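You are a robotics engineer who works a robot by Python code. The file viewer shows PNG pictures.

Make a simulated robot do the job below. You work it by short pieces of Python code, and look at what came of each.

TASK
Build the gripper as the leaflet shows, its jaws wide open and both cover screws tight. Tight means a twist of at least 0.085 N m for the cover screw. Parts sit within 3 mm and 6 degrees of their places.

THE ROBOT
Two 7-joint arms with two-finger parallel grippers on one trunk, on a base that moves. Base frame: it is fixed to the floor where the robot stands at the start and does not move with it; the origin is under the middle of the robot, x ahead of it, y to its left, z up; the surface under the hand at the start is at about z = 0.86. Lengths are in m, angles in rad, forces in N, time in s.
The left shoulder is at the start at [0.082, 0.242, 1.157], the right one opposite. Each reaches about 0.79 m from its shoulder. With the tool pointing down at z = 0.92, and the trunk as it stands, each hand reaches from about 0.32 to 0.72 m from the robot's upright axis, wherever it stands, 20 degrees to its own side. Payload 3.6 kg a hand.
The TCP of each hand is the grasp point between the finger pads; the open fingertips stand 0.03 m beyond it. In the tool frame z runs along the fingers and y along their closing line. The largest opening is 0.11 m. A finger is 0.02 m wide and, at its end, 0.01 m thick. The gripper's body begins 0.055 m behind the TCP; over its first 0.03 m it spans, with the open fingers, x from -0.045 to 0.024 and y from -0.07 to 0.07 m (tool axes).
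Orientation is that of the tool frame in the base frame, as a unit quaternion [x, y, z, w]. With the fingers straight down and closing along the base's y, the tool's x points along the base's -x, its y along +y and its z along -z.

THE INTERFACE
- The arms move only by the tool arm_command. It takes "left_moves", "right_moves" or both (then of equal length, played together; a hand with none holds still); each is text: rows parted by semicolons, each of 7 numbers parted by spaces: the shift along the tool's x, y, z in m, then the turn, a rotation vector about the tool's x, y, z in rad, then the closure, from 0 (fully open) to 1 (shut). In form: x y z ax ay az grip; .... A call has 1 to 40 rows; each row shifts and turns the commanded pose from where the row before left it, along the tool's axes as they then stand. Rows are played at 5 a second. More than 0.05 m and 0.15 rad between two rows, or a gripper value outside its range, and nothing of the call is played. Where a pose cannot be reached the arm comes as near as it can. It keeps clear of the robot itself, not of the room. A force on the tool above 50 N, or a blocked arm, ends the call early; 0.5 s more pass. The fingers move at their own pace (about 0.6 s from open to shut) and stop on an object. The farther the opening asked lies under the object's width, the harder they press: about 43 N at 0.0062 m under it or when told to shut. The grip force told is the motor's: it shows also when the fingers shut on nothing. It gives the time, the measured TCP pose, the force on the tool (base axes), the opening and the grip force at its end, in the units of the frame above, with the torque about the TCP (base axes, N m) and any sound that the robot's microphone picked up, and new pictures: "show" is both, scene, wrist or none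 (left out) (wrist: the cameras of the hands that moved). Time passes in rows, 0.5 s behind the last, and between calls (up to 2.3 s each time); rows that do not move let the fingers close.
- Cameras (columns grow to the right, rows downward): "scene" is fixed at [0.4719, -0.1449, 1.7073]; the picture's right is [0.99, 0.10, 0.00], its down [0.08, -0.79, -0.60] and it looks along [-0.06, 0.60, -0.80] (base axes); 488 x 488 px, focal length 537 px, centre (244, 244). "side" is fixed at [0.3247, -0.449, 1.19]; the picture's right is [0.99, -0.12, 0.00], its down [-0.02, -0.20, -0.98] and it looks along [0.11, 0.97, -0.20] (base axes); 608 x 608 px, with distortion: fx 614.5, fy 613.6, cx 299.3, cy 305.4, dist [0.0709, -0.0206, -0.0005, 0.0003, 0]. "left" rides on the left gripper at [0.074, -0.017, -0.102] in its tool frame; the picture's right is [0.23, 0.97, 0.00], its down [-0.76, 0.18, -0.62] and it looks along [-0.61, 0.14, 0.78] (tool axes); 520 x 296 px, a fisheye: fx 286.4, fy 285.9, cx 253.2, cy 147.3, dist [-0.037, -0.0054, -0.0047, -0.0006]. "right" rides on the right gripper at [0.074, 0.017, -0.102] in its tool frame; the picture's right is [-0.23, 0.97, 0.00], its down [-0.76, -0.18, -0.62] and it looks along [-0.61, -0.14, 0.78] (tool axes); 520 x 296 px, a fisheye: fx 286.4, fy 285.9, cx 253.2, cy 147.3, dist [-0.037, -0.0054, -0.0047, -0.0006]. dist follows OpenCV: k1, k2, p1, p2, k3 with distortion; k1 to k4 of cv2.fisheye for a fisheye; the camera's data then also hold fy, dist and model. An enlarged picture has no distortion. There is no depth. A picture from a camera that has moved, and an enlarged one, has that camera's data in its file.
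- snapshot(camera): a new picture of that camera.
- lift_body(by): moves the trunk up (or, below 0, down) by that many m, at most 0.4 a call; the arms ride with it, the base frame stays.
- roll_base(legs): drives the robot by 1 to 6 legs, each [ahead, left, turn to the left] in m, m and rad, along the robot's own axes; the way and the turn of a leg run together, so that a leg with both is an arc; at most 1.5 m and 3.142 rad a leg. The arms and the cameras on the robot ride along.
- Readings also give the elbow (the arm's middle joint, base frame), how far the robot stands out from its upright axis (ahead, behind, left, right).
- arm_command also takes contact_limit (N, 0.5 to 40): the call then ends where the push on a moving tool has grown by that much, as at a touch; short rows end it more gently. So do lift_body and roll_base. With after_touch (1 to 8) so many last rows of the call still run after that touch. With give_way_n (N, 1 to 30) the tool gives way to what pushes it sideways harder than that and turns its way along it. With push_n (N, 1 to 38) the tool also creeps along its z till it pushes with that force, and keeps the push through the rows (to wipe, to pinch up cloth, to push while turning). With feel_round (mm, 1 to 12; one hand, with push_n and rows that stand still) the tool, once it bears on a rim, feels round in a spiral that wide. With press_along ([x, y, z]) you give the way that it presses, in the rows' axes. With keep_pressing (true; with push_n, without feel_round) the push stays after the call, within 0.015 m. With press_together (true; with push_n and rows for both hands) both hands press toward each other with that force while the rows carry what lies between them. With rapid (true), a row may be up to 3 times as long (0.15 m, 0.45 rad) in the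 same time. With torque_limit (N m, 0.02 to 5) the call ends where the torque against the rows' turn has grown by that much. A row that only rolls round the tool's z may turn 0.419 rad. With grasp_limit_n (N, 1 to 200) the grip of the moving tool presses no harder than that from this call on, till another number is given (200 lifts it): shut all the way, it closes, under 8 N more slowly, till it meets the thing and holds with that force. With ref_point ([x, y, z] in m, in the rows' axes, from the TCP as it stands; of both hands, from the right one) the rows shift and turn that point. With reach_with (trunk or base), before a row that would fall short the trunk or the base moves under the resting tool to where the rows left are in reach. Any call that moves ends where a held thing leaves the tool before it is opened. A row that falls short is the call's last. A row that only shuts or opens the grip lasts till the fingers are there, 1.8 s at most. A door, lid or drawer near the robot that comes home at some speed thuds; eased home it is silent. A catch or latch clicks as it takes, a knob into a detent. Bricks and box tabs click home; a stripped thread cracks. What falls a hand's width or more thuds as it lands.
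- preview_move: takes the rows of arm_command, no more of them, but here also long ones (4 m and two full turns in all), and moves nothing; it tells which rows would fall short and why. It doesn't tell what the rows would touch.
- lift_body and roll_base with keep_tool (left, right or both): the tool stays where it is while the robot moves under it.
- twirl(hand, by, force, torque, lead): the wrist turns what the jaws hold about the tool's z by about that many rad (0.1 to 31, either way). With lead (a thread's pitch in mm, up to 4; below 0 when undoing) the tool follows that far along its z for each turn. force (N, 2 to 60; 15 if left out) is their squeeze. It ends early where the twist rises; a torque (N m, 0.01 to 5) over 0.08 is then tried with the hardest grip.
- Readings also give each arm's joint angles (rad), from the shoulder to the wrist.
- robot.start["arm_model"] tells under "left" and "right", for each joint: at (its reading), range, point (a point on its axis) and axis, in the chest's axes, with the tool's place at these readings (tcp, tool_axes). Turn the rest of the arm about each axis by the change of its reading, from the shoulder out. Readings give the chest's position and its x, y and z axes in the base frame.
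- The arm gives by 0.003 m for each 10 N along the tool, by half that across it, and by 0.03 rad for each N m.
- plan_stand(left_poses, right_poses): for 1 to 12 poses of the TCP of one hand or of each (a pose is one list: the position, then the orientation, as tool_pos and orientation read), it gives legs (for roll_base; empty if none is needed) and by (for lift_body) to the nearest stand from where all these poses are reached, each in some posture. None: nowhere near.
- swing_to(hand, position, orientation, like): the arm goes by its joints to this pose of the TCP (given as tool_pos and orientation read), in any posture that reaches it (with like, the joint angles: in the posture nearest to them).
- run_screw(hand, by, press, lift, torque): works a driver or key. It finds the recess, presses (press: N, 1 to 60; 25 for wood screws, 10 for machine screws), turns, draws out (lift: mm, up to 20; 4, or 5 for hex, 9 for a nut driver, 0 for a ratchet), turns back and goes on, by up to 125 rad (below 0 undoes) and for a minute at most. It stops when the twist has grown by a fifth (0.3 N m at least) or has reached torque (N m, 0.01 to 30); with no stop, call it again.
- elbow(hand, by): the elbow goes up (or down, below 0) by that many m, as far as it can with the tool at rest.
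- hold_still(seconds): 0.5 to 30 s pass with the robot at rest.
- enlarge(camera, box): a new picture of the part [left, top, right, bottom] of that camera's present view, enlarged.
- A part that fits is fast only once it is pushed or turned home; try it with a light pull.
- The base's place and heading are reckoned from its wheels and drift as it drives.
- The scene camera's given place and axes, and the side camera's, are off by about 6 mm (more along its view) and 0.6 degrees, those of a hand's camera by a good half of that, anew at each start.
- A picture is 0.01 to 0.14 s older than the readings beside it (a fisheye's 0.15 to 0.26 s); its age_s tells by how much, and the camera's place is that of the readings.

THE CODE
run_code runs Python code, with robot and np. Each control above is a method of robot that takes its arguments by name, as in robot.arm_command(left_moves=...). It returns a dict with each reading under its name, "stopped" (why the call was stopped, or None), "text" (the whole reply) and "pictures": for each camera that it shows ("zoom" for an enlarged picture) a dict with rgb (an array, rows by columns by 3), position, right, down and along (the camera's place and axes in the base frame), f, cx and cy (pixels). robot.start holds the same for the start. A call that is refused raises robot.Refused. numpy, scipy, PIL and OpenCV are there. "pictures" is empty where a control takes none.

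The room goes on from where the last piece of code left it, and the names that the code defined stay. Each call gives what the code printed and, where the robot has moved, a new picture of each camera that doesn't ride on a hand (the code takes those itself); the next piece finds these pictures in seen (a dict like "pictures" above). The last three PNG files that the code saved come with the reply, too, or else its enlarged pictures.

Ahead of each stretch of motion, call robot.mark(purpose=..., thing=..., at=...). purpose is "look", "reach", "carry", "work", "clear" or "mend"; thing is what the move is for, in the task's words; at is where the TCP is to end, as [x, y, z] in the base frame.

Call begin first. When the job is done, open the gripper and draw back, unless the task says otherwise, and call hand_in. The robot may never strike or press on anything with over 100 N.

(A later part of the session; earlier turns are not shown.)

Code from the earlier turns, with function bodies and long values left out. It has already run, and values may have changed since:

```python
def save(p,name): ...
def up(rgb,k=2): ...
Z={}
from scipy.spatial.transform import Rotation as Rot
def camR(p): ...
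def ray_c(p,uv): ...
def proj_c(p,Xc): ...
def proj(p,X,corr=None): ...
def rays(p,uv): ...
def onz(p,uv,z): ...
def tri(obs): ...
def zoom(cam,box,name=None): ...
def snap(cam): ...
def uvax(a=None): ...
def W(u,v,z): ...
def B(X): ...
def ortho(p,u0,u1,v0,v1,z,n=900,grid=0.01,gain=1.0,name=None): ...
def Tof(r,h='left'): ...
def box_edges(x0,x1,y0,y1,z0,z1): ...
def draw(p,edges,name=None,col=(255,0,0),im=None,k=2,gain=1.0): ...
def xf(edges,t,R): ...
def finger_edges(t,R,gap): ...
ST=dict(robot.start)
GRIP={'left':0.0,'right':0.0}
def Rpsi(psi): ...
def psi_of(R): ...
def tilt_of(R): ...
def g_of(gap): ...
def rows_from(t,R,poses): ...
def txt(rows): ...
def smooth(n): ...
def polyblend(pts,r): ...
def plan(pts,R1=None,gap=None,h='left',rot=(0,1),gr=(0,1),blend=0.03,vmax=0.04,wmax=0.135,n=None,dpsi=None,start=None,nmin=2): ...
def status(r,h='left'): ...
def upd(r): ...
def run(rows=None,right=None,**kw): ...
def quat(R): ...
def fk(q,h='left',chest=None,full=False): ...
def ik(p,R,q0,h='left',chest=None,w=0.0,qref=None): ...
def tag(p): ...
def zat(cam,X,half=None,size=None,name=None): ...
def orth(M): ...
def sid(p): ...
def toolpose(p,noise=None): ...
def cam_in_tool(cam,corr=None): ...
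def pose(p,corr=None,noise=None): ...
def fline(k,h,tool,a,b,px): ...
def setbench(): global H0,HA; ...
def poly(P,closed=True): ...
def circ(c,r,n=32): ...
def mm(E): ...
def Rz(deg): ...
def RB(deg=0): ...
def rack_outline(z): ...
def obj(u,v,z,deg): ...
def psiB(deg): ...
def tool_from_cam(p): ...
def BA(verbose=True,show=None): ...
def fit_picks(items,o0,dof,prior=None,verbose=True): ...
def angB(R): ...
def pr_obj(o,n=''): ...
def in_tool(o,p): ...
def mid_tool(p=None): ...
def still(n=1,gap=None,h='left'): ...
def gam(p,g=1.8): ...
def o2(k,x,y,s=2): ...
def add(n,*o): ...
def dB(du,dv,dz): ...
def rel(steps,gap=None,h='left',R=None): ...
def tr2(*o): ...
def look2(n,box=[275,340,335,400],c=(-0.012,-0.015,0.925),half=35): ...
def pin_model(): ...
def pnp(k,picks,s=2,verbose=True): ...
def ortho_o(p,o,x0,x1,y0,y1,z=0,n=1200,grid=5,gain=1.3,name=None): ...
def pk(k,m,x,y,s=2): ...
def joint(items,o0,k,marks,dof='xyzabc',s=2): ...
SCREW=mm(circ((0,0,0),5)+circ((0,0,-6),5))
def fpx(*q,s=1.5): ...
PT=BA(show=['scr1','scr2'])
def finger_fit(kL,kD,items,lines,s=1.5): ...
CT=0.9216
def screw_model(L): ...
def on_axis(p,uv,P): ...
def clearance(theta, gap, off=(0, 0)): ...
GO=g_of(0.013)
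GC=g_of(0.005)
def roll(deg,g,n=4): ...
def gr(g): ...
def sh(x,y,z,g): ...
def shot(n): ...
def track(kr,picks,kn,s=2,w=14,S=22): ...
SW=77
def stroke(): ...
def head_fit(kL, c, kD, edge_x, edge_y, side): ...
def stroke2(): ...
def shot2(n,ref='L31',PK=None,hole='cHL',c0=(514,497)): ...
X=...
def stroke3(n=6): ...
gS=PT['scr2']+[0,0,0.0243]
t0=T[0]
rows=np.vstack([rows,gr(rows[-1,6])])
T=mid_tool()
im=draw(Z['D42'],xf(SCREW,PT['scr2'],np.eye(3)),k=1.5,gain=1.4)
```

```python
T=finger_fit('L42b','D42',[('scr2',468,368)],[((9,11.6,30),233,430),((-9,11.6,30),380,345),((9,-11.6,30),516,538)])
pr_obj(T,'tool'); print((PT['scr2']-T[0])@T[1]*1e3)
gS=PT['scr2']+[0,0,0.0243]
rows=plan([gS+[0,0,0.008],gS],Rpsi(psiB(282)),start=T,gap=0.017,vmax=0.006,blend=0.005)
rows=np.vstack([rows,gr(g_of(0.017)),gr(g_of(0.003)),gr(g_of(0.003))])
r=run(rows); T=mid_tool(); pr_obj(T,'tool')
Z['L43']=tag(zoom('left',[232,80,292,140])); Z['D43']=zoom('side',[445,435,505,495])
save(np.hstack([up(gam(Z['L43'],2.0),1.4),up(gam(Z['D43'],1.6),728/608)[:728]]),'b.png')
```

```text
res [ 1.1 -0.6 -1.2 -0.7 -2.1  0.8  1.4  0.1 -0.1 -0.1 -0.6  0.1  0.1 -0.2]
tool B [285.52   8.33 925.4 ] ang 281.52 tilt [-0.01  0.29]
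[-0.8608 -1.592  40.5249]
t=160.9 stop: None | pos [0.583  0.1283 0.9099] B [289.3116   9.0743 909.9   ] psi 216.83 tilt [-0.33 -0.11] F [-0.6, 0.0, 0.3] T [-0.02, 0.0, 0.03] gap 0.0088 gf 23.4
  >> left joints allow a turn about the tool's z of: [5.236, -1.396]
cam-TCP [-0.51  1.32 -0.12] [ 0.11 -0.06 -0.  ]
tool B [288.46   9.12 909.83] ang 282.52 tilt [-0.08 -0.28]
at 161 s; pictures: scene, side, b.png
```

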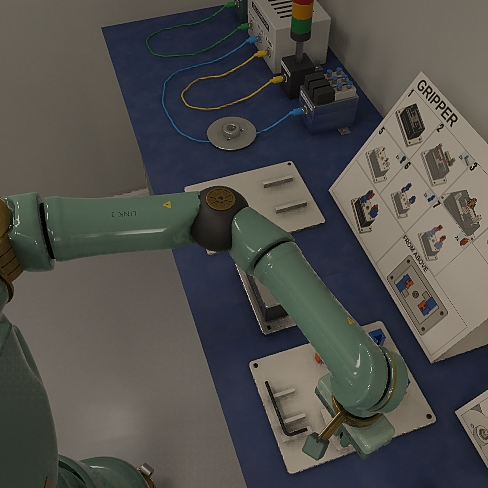

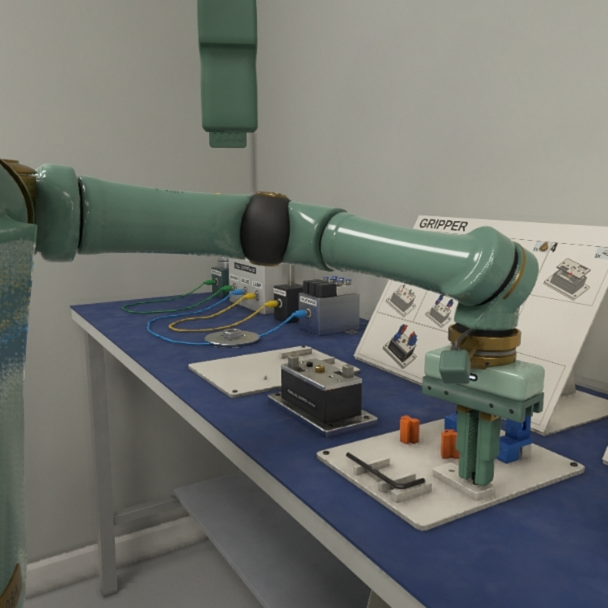

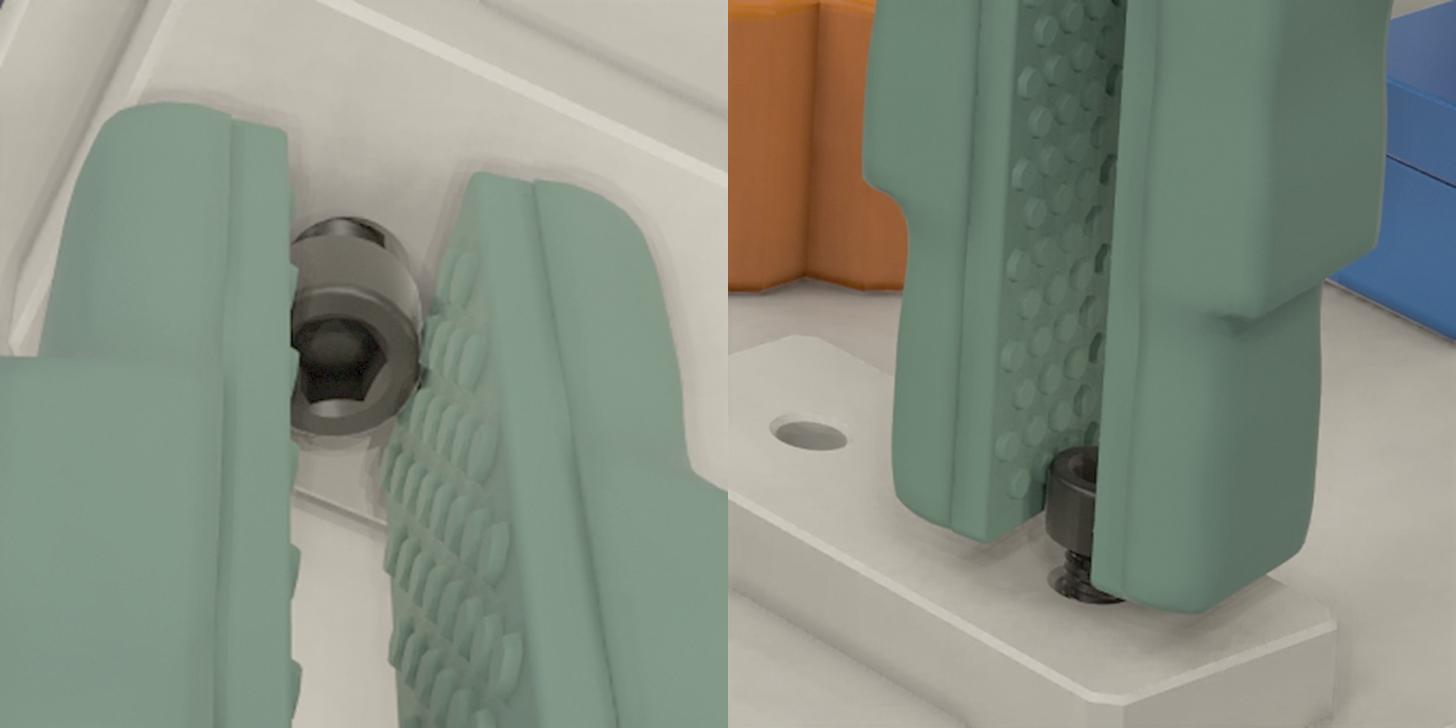

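```python
T=(PT['scr2']+[0,0,0.0243]+dB(0.5,0,0),T[1])
tgt=W(0.028,0,0.9722)
robot.mark(purpose='carry',thing='second cover screw',at=list(W(0.028,0,0.956)))
t0=T[0]
rows=plan([t0+[0,0,0.088],tgt+[0,0,0.026],tgt],Rpsi(psiB(282)),start=T,blend=[0.06,0.018],vmax=0.038)
rows=np.vstack([rows,gr(rows[-1,6])])
print(len(rows),robot.preview_move(left_moves=txt(rows))['text'])
r=run(rows); T=mid_tool(); pr_obj(T,'tool')
Z['L44']=tag(zoom('left',[170,0,370,170])); save(up(gam(Z['L44'],1.3)),'a.png')
Z['L44b']=tag(zoom('left',[232,80,292,140])); save(up(gam(Z['L44b'],2.0)),'b.png')
Z['D44']=zoom('side',[316,357,346,387]); save(up(gam(Z['D44'],1.6),1.5),'c.png')
```

```text
14 every row is in reach
t=163.9 stop: None | pos [0.4688 0.3628 0.975 ] B [ 28.5906   1.5605 975.    ] psi 216.36 tilt [-0.07 -0.14] F [0.3, 0.6, 0.2] T [0.01, 0.03, -0.01] gap 0.0088 gf 22.9
  >> left joints allow a turn about the tool's z of: [5.411, -1.047]
cam-TCP [ 0.72 -0.36 -1.32] [-0.02 -0.02 -0.07]
tool B [ 28.96   1.86 974.21] ang 282.00 tilt [ 0.12 -0.12]
at 164 s; pictures: scene, side, a.png, b.png, c.png
```

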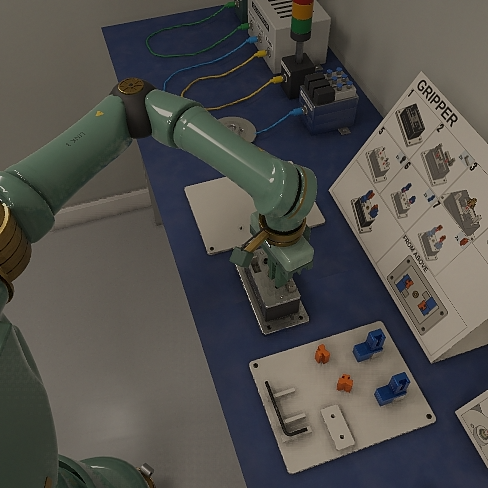

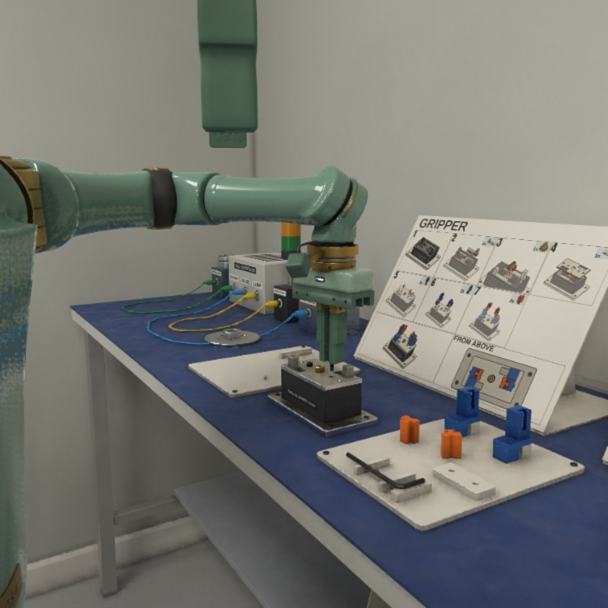

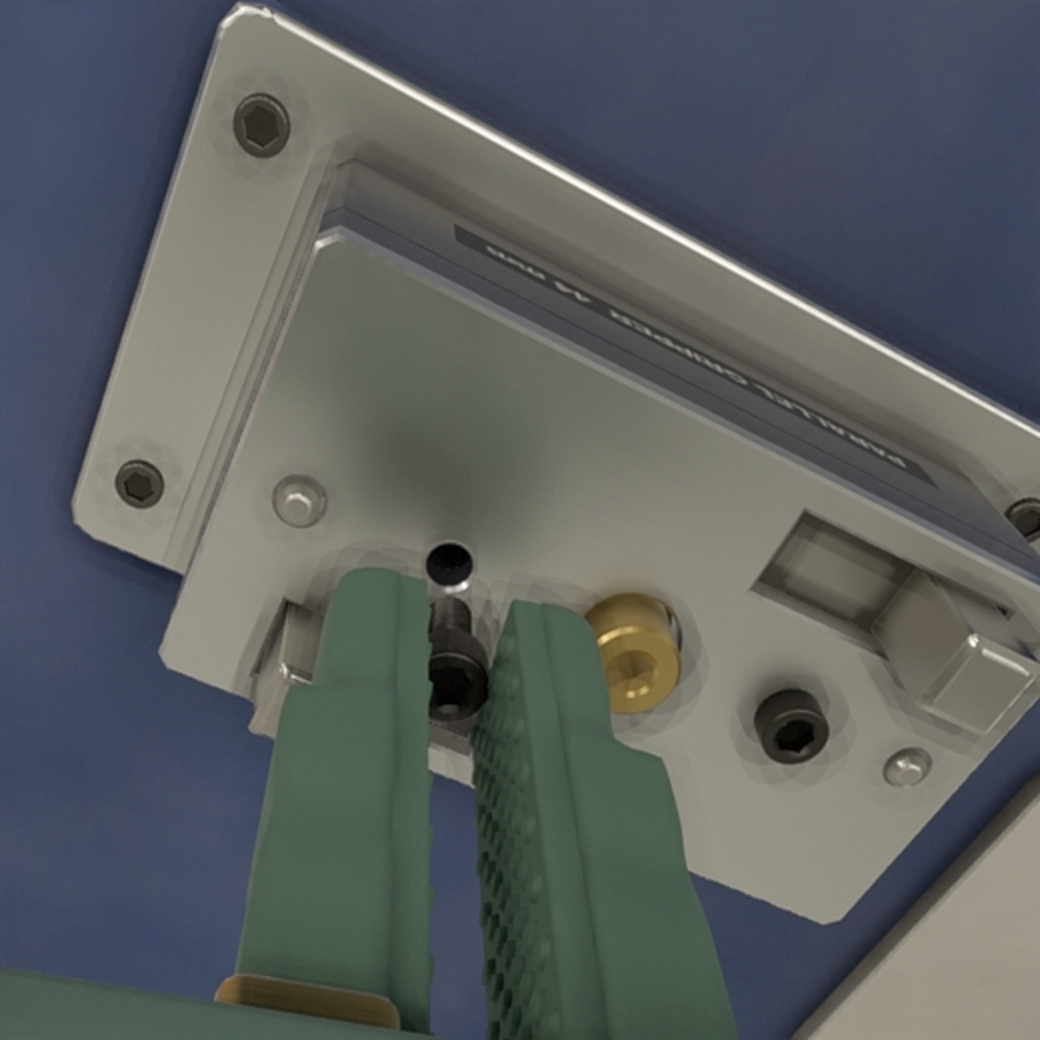

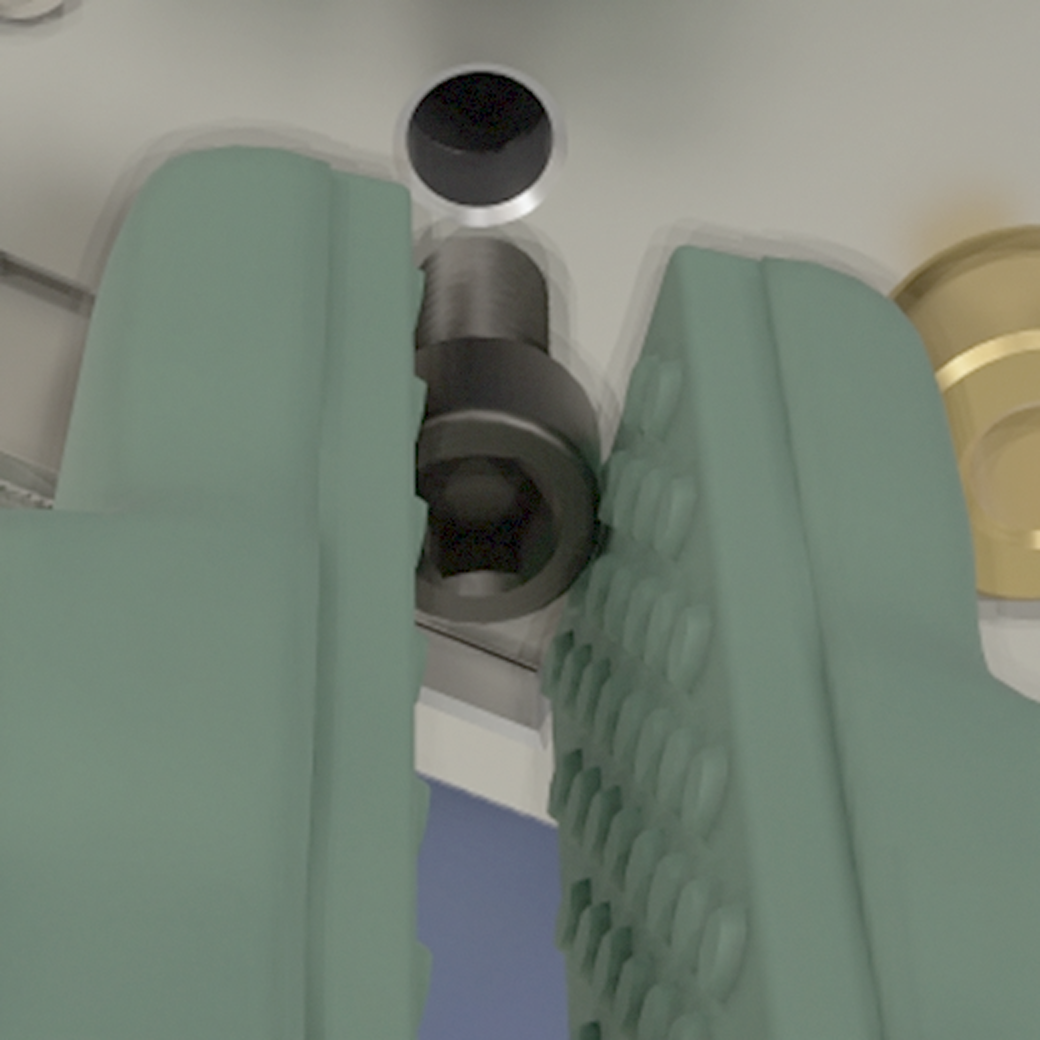

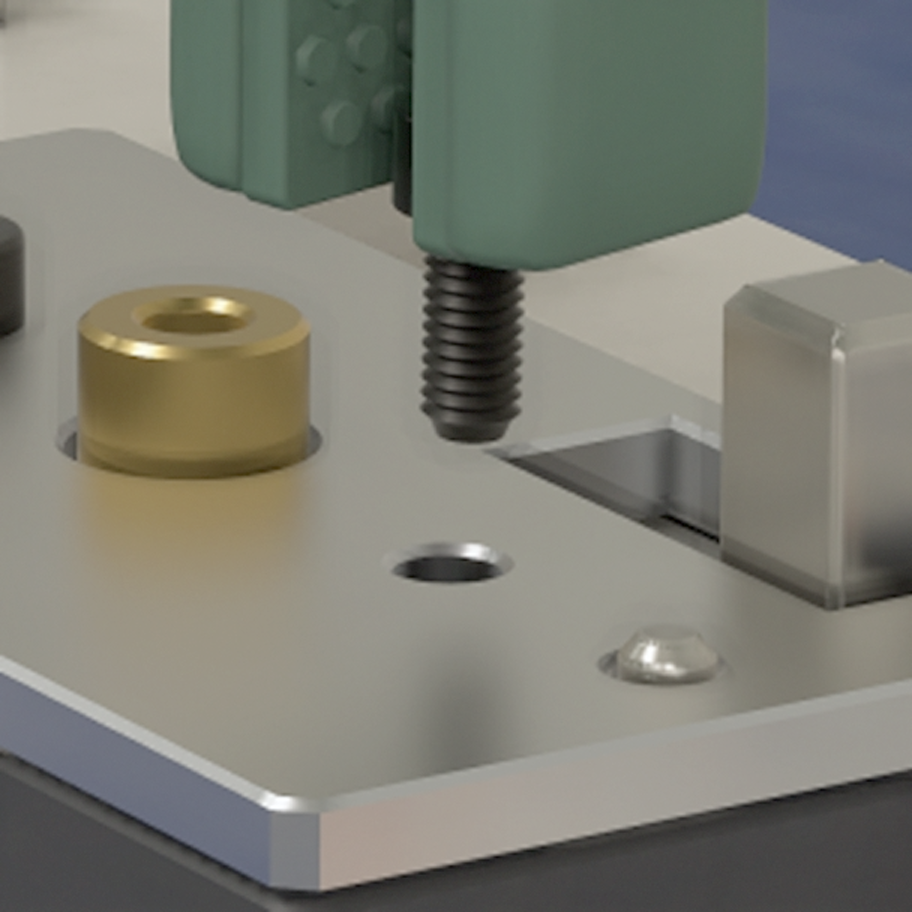

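```python
PK44=[('pl_FR',262,126),('pl_BR',138,485),('dowelR',298,505),('hub',632,673),('cs1',805,508),('cs2',749,591),('dowelL',908,771),('cHR',450,567)]
T=pnp('L44',PK44); pr_obj(T,'tool')
print('hole by wrist',B(onz(Z['L44b'],o2('',480,143)[1:],CT))*1e3,'by side',B(onz(Z['D44'],o2('',449,563,1.5)[1:],CT))*1e3)
def wk(k,m,x,y,s=2): return (Z[k],m,o2(k,x,y,s)[1:])
os_=fit_picks([pk('L44b',(0,0,0),478,517),pk('L44b',(0,0,-20.8),482,298),pk('D44',(0,0,-22),470,431,1.5),(Z['D44'],((0,0,-6),(0,0,-20)),fpx((474,275),(471,405)))],obj(28,1,950,0),'xyzab')
pr_obj(os_,'screw'); print('  tip',B(os_[0]+os_[1]@[0,0,-0.022])*1e3,'in tool',in_tool(os_,Z['L44b'])[0]*1e3)
```

```text
pnp res [-0.4 -0.9  1.7  0.6  0.2  0.5  0.6 -1.1 -0.1 -0.3 -1.8  1.5  0.7  0.5 -0.5 -0.6] true-TCP [-0.51  0.95  0.11] [ 0.01  0.   -0.02]
tool B [ 27.51   1.49 975.11] ang 282.03 tilt [ 0.09 -0.13]
hole by wrist [ 27.9261  -0.0139 921.6   ] by side [ 28.1833  -0.2929 921.6   ]
res [ 0.3 -0.2  5.6 -2.4  1.1 -0.9  1.1  0.9]
screw B [ 27.59   2.08 950.63] ang 0.05 tilt [ 3.86 -1.46]
  tip [ 26.1132   2.637  928.6875] in tool [-0.6186 -0.1745 24.4831]
at 164 s; pictures: none, as the robot has not moved
```

```python
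r=run(rel([(0.3,-1.2,-2),(0.1,-0.6,-2)]+[(0,0,-2.5)]*5+[(0,0,-1.5)]*3),contact_limit=3.5)
Z['L45']=tag(zoom('left',[170,0,370,170])); save(up(gam(Z['L45'],1.3)),'a.png')
Z['L45b']=tag(zoom('left',[232,80,292,140])); Z['D45']=zoom('side',[316,357,346,387])
save(np.hstack([up(gam(Z['L45b'],2.0),1.4),up(gam(Z['D45'],1.6),728/608)[:728]]),'b.png')
```

```text
t=166.2 stop: stopped in row 9 (left hand): the force on the tool changed by as much as was asked; the commanded pose now lies on the row's line, as far along as the tool got | pos [0.4666 0.3627 0.9569] B [ 27.7759  -0.4856 956.9   ] psi 216.25 tilt [ 0.29 -0.15] F [-2.0, -1.1, -0.4] T [0.0, 0.05, -0.03] gap 0.0088 gf 22.9
  >> left joints allow a turn about the tool's z of: [5.411, -1.222] / stopped in row 9 (left hand): the force on the tool changed by as much as was asked; the commanded pose now lies on the row's line, as far along as the tool got
at 166 s; pictures: scene, side, a.png, b.png
```

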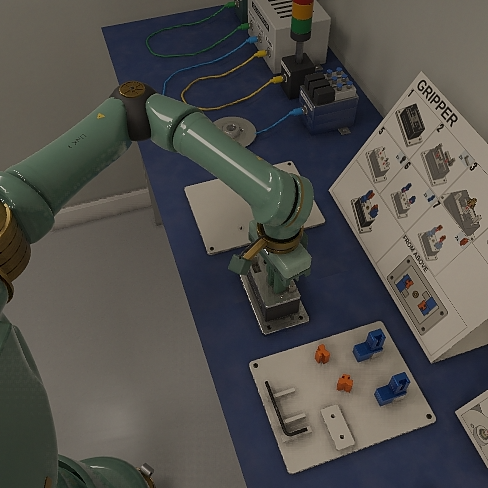

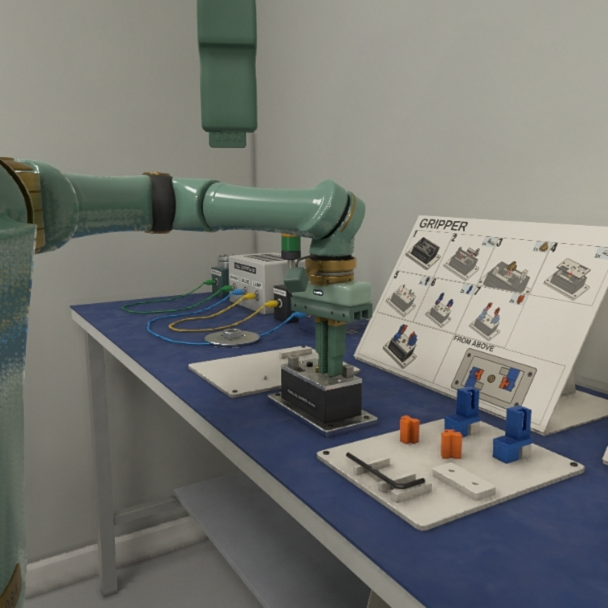

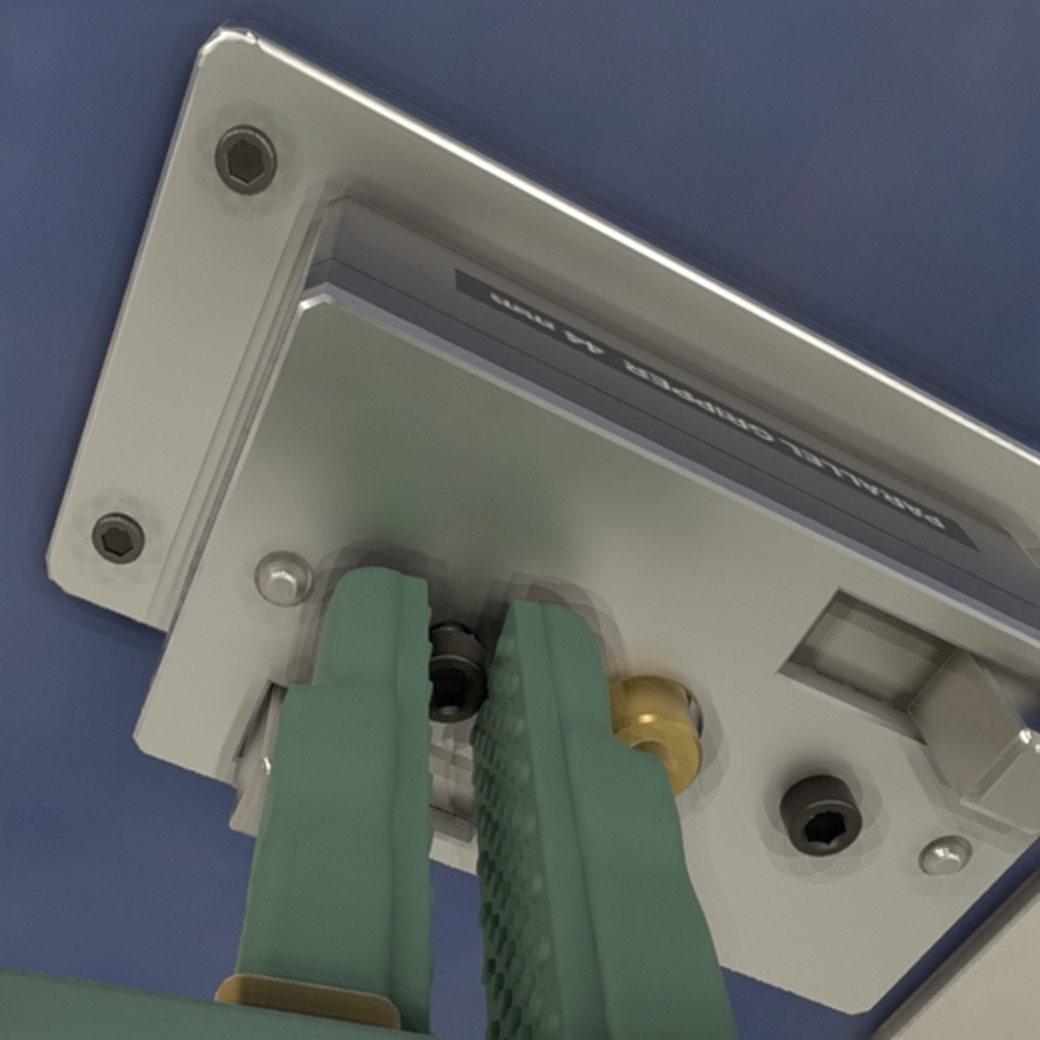

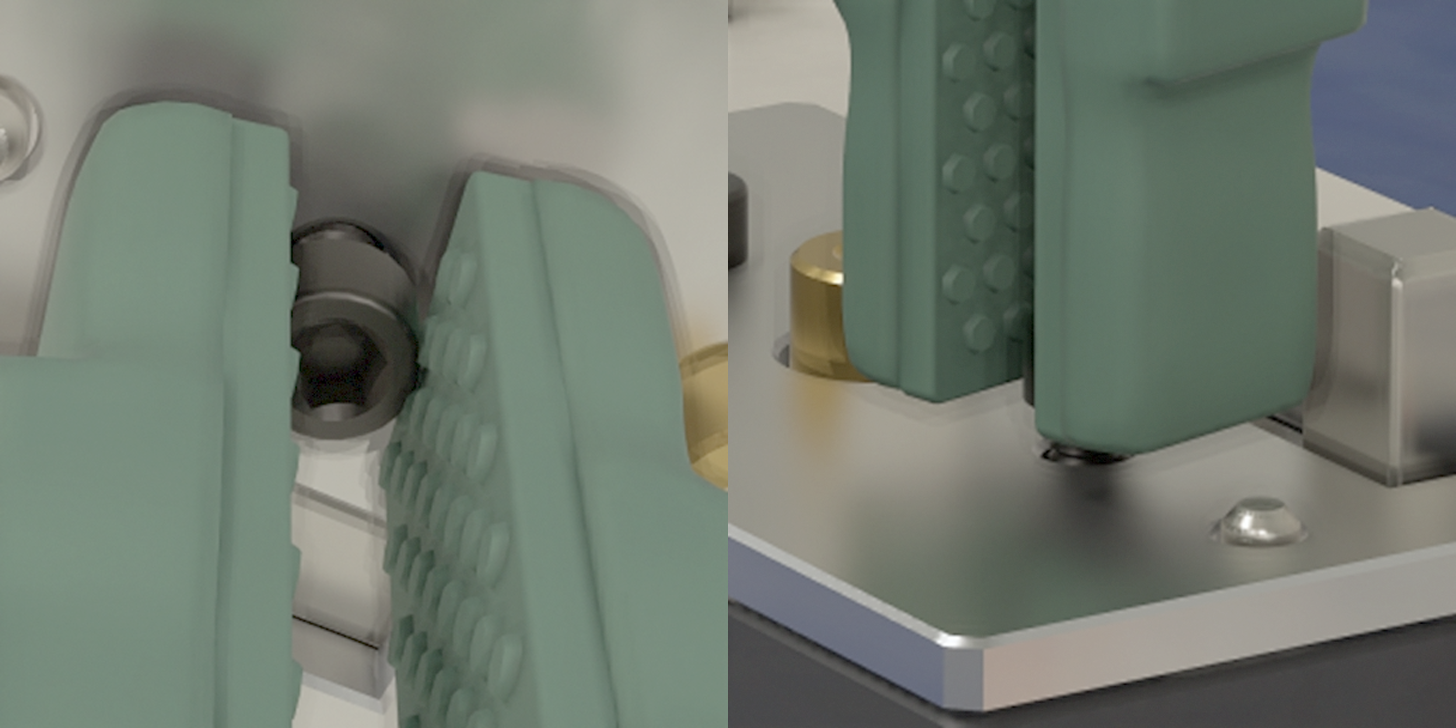

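```python
import inspect
t,R=Tof(ST); print(B(t)*1e3, angB(R), np.degrees(Rot.from_matrix(R@Rpsi(psiB(angB(R))).T).as_rotvec()))
Z['D46']=zoom('side',[311,350,351,390]); save(gam(Z['D46'],1.4),'a.png')
Z['L46']=tag(zoom('left',[232,80,292,140])); save(gam(Z['L46'],1.4),'b.png')
Z['S46']=zat('scene',W(0.028,0,0.928),half=20); save(gam(Z['S46'],1.8),'c.png')
```

```text
[ 27.7759  -0.4856 956.9   ] 281.9389887786815 [-0.1466 -0.2892 -0.0004]
at 166 s; pictures: a.png, b.png, c.png
```

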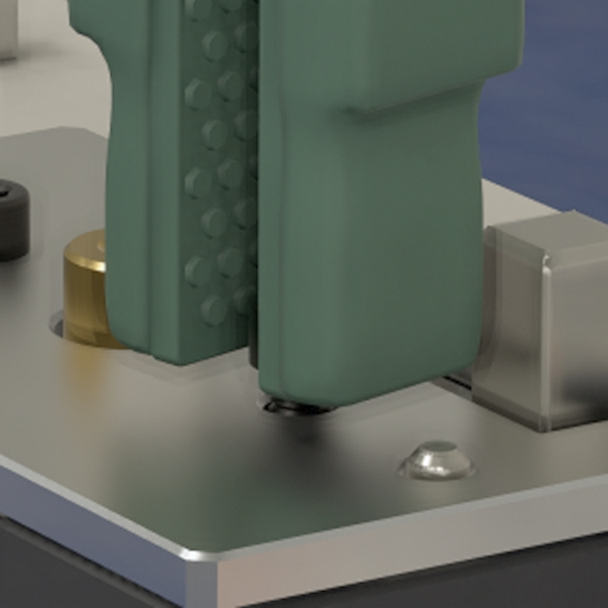

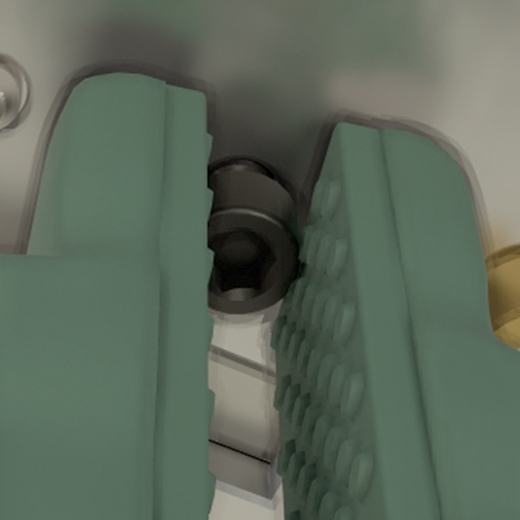

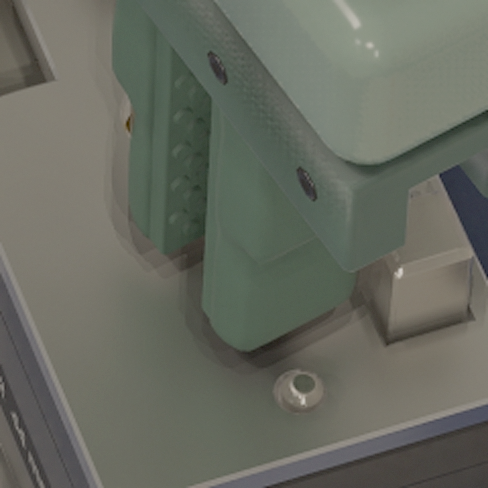

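```python
robot.mark(purpose='work', thing='second cover screw', at=W(0.028,0,0.9545).tolist())
rows=np.array([[0,0,0.00008,0,0,np.radians(74/9),GRIP['left']]]*9)
rows=np.vstack([rows,gr(GO),roll(-74,GO),gr(GO)])
r=run(rows,torque_limit=0.1)
t,R=Tof(ST); print(B(t)*1e3, angB(R))
Z['D47']=zoom('side',[311,350,351,390]); save(gam(Z['D47'],1.4),'a.png')
Z['L47b']=tag(zoom('left',[232,80,292,140])); save(gam(Z['L47b'],1.8),'b.png')
Z['L47']=tag(zoom('left',[170,0,370,170])); save(up(gam(Z['L47'],1.4),2),'c.png')
```

```text
t=169.7 stop: None | pos [0.4672 0.3616 0.9568] B [ 29.0253  -0.3917 956.8   ] psi 216.25 tilt [ 0.18 -0.18] F [0.8, -0.1, 0.7] T [0.06, 0.0, -0.01] gap 0.0129 gf 0.0
  >> left joints allow a turn about the tool's z of: [5.061, -1.222]
[ 29.0253  -0.3917 956.8   ] 281.93870209438006
at 170 s; pictures: scene, side, a.png, b.png, c.png
```

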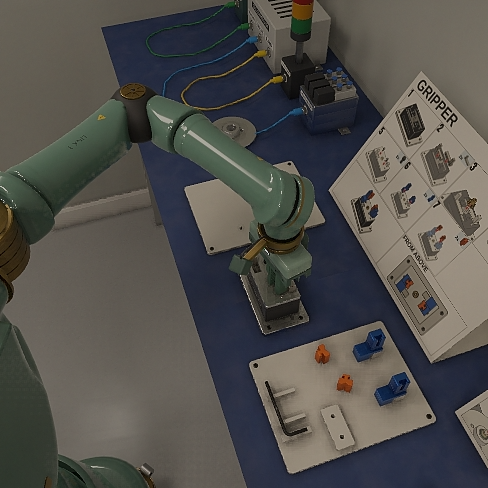

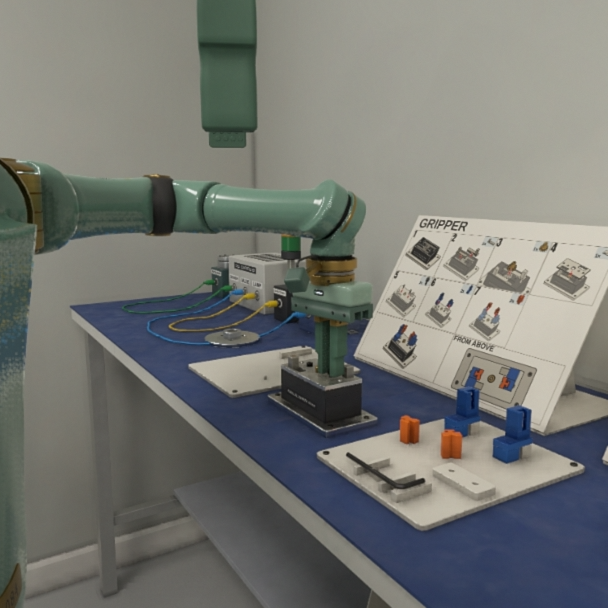

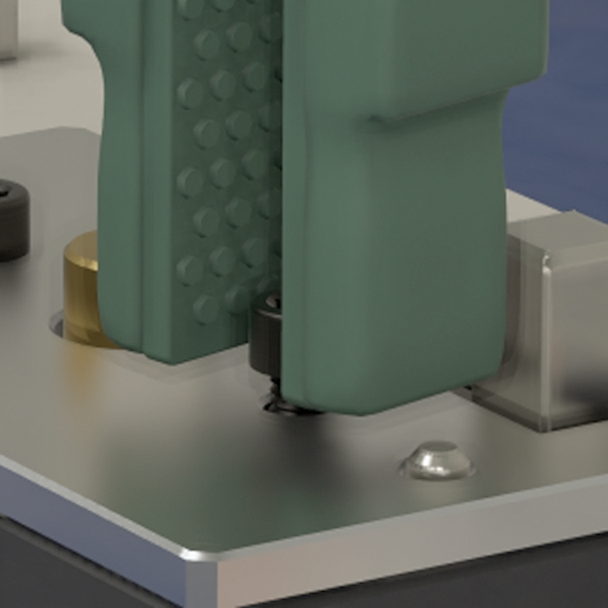

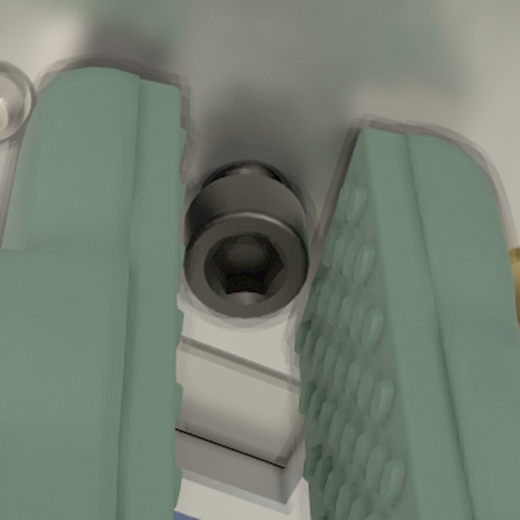

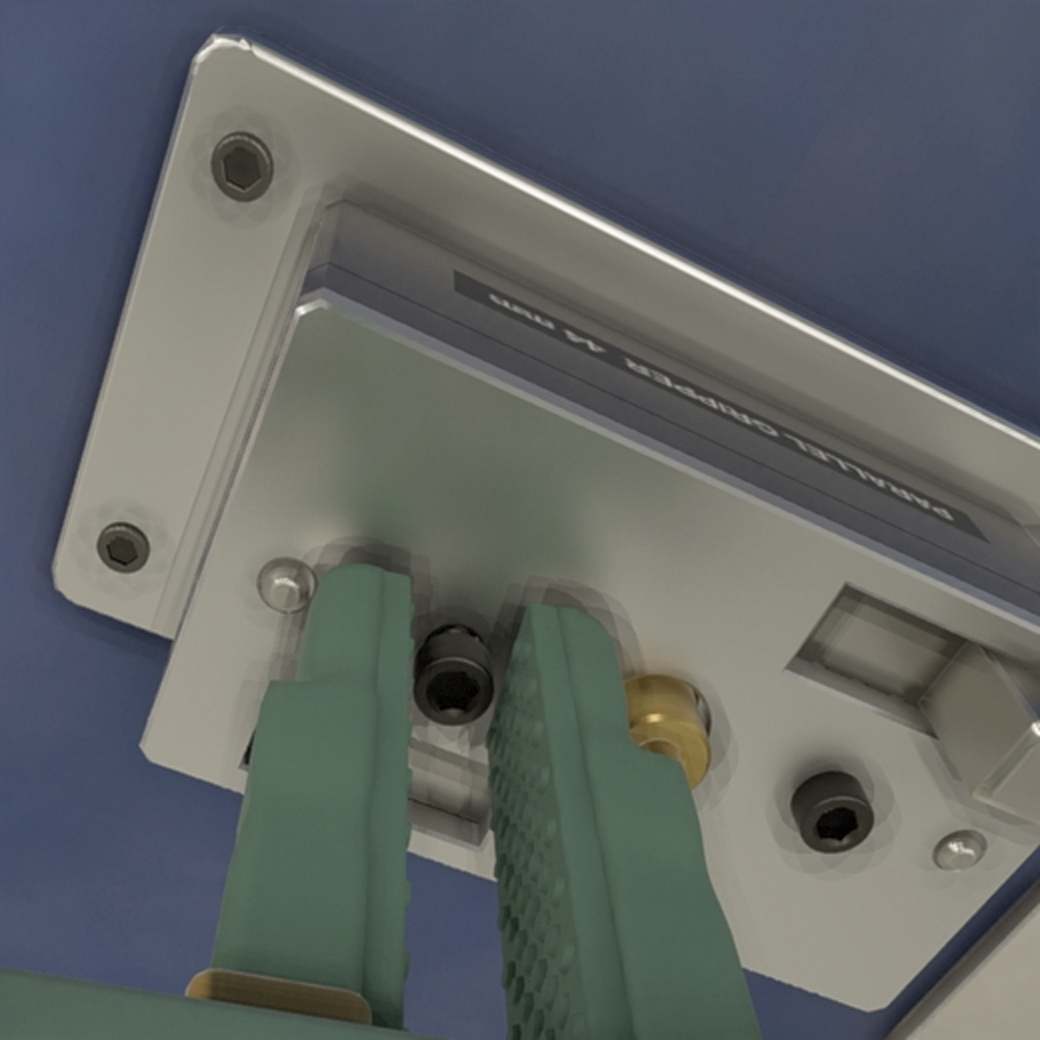

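```python
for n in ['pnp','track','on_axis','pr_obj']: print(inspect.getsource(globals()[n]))
PK47={'pl_FR':(241,166),'pl_BR':(122,547),'dowelR':(286,585),'cs1':(846,584),'cs2':(785,668),'dowelL':(960,850)}
T=pnp('L47',PK47); pr_obj(T,'tool')
X=on_axis(Z['L47b'],(246.5,265),PT['cHR']); print(B(X)*1e3,(X-T[0])@T[1]*1e3)
print({k:(B(PT[k])*1e3).round(1) for k in PT if k in PK47 or k.startswith('cH')})
```

```text
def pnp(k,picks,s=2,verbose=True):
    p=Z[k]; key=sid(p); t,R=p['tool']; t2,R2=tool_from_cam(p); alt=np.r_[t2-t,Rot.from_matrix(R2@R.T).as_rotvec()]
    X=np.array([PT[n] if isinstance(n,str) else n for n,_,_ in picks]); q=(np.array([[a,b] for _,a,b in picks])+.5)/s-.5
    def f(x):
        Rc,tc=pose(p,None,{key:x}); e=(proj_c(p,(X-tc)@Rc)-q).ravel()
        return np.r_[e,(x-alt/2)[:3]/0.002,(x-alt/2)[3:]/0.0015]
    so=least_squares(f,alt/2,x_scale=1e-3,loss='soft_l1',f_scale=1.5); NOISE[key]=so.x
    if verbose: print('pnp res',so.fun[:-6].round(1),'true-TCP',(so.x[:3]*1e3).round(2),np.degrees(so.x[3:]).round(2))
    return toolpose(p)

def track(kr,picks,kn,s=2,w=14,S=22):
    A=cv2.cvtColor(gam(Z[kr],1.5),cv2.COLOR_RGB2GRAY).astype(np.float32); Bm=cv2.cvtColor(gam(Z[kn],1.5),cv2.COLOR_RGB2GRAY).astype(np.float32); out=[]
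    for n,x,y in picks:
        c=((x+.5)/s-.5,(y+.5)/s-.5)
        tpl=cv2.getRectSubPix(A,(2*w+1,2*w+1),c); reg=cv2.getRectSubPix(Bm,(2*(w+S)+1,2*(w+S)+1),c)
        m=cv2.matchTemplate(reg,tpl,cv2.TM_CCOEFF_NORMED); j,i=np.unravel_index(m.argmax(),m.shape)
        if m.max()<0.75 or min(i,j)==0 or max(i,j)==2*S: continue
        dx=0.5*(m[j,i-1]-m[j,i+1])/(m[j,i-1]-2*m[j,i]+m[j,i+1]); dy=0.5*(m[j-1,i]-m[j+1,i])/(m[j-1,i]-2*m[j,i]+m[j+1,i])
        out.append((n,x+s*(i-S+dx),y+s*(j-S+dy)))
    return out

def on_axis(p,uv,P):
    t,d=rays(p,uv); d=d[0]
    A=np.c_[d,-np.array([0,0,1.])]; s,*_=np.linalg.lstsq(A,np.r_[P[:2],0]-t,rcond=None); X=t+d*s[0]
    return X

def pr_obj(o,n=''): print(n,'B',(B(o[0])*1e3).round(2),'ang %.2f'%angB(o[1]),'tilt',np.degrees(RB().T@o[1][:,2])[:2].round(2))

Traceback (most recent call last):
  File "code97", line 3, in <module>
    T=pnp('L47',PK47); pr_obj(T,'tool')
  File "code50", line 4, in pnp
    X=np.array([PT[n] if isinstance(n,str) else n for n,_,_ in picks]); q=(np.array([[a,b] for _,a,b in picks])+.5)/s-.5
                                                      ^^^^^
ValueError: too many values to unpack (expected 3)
at 170 s; pictures: none, as the robot has not moved
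```

```python
PK47=[(k,)+v for k,v in PK47.items()]
T=pnp('L47',PK47); pr_obj(T,'tool')
X=on_axis(Z['L47b'],(246.5,265),PT['cHR']); print(B(X)*1e3,(X-T[0])@T[1]*1e3)
print({k:(B(PT[k])*1e3).round(1) for k in PT if k in [p[0] for p in PK47] or k.startswith('cH')})
print(B(on_axis(Z['D47'],(283,299),PT['cHR']))*1e3)
```

```text
pnp res [ 2.3 -3.   0.5 -1.2  0.4  0.4  0.1 -1.2 -2.6  2.8 -1.   4.2] true-TCP [ 0.41  1.16 -2.34] [ 0.05  0.1  -0.47]
tool B [ 28.14   0.46 954.46] ang 281.47 tilt [0.16 0.02]
[ 28.154    0.0797 932.5239] [ 0.3721  0.118  21.9338]
{'dowelL': array([-50. ,  -0. , 923.2]), 'dowelR': array([ 50. ,  -0.1, 923.6]), 'pl_FR': array([ 72., -30., 871.]), 'pl_BR': array([ 71.5,  30.4, 870.5]), 'cHL': array([-28. ,  -0. , 921.6]), 'cHR': array([ 28. ,   0. , 921.6]), 'cs1': array([-11.3, -27.6, 921.6]), 'cs2': array([-11.3, -13.7, 921.6])}
[ 27.0721  -1.3772 931.3911]
at 170 s; pictures: none, as the robot has not moved
```

```python
t,R=T
im=draw(Z['D47'],finger_edges(t,R,0.0129)); save(im,'a.png')
t2=t+[0,0,0.0018]
im=draw(Z['D47'],finger_edges(t2,R,0.0129)); save(im,'b.png')
```

```text
at 170 s; pictures: a.png, b.png
```

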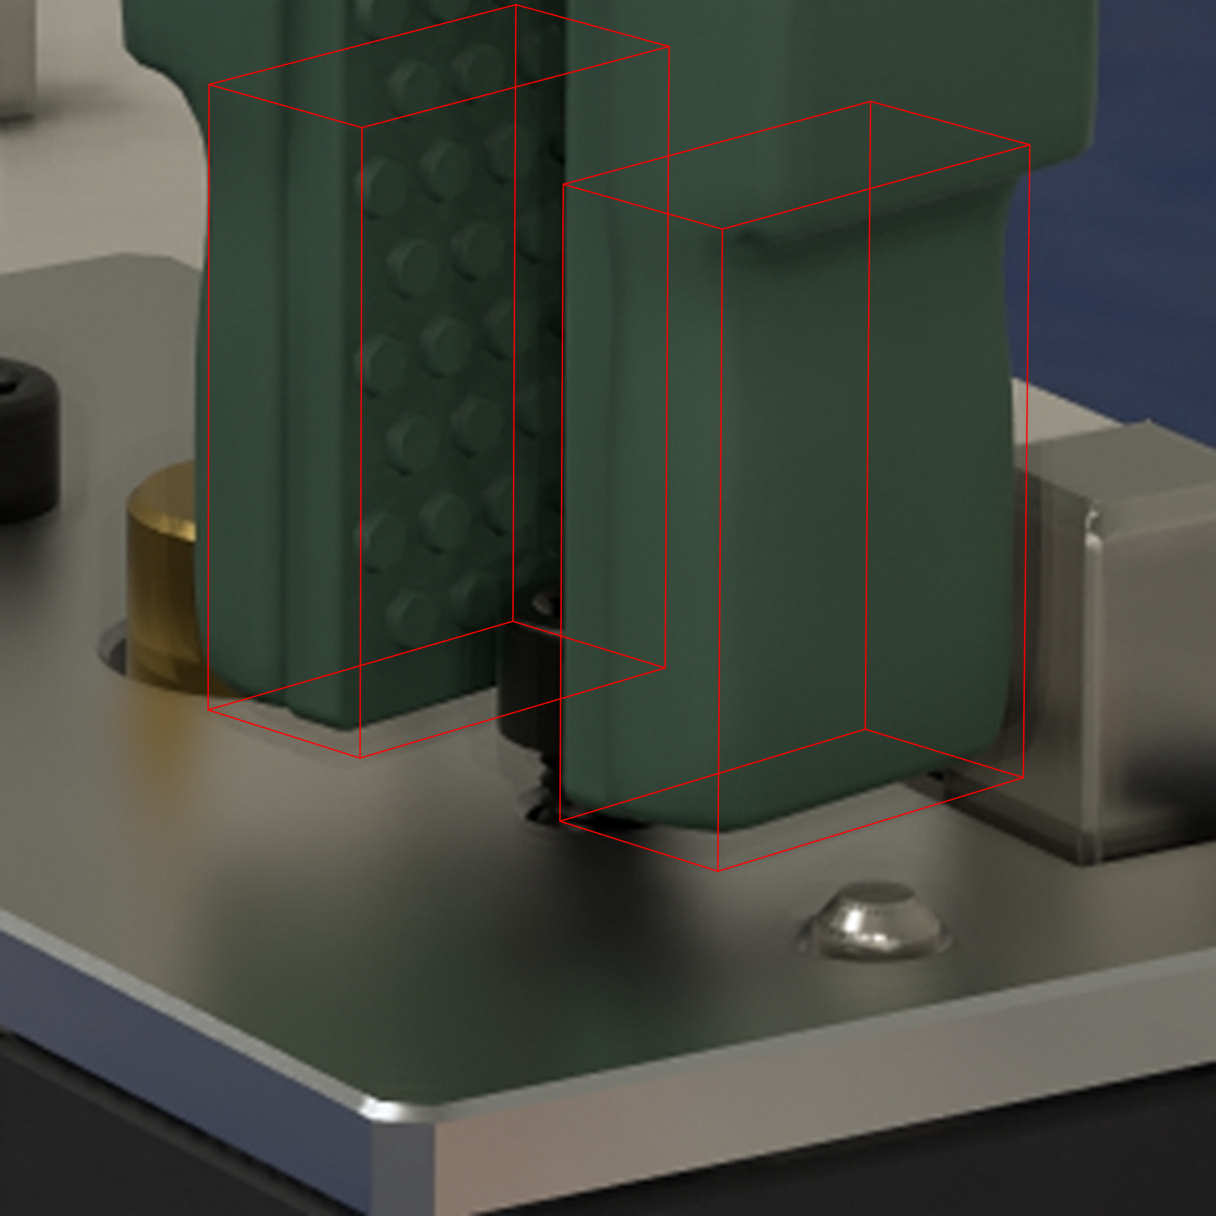

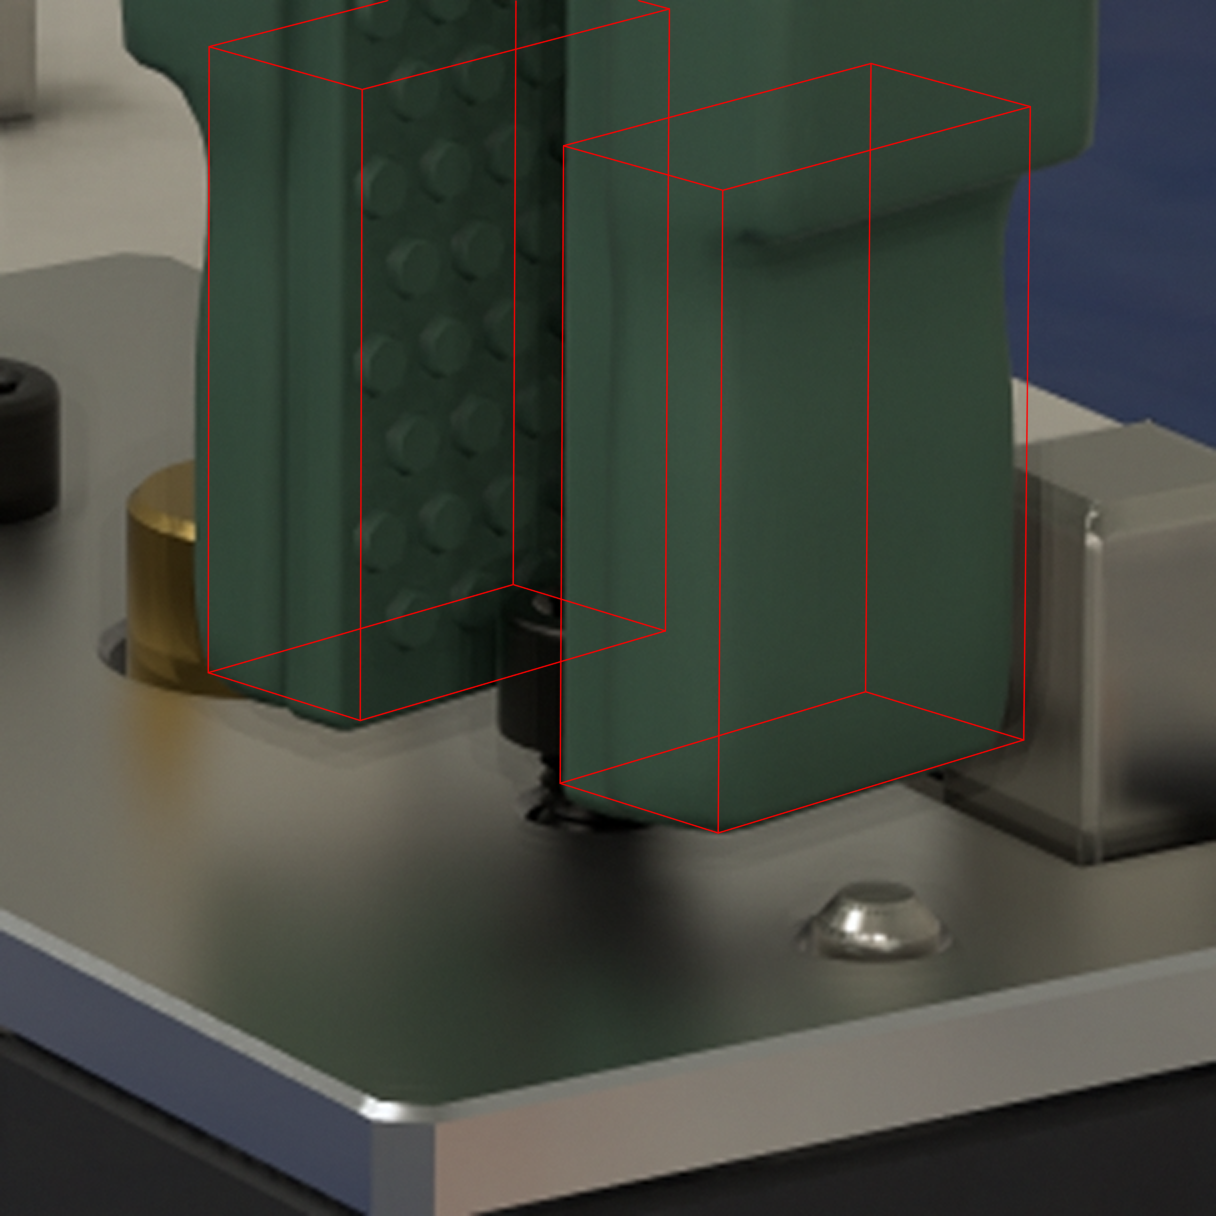

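```python
def strokeL(dz=0.21):
    r_=roll(SW,GC); r_[:,2]=dz/1000/len(r_)
    return np.vstack([gr(GC),r_,gr(GO),roll(-SW,GO)])
rows=np.vstack([strokeL(0.25)]*4); print(len(rows))
r=run(rows,torque_limit=0.07)
def shotR(n):
    Z['D'+n]=zoom('side',[311,350,351,390]); Z['L'+n+'b']=tag(zoom('left',[232,80,292,140])); Z['L'+n]=tag(zoom('left',[170,0,370,170]))
    save(np.hstack([up(gam(Z['L'+n+'b'],1.8),608/520)[:608],gam(Z['D'+n],1.4)]),'a.png')
shotR('48')
```

```text
40
t=181.2 stop: None | pos [0.4682 0.3635 0.9544] B [ 27.7056   1.3019 954.4   ] psi 216.11 tilt [-0.04  0.11] F [0.2, 0.3, -0.2] T [0.03, -0.02, -0.01] gap 0.0134 gf 0.1
  >> left joints allow a turn about the tool's z of: [5.061, -1.222]
at 181 s; pictures: scene, side, a.png
```

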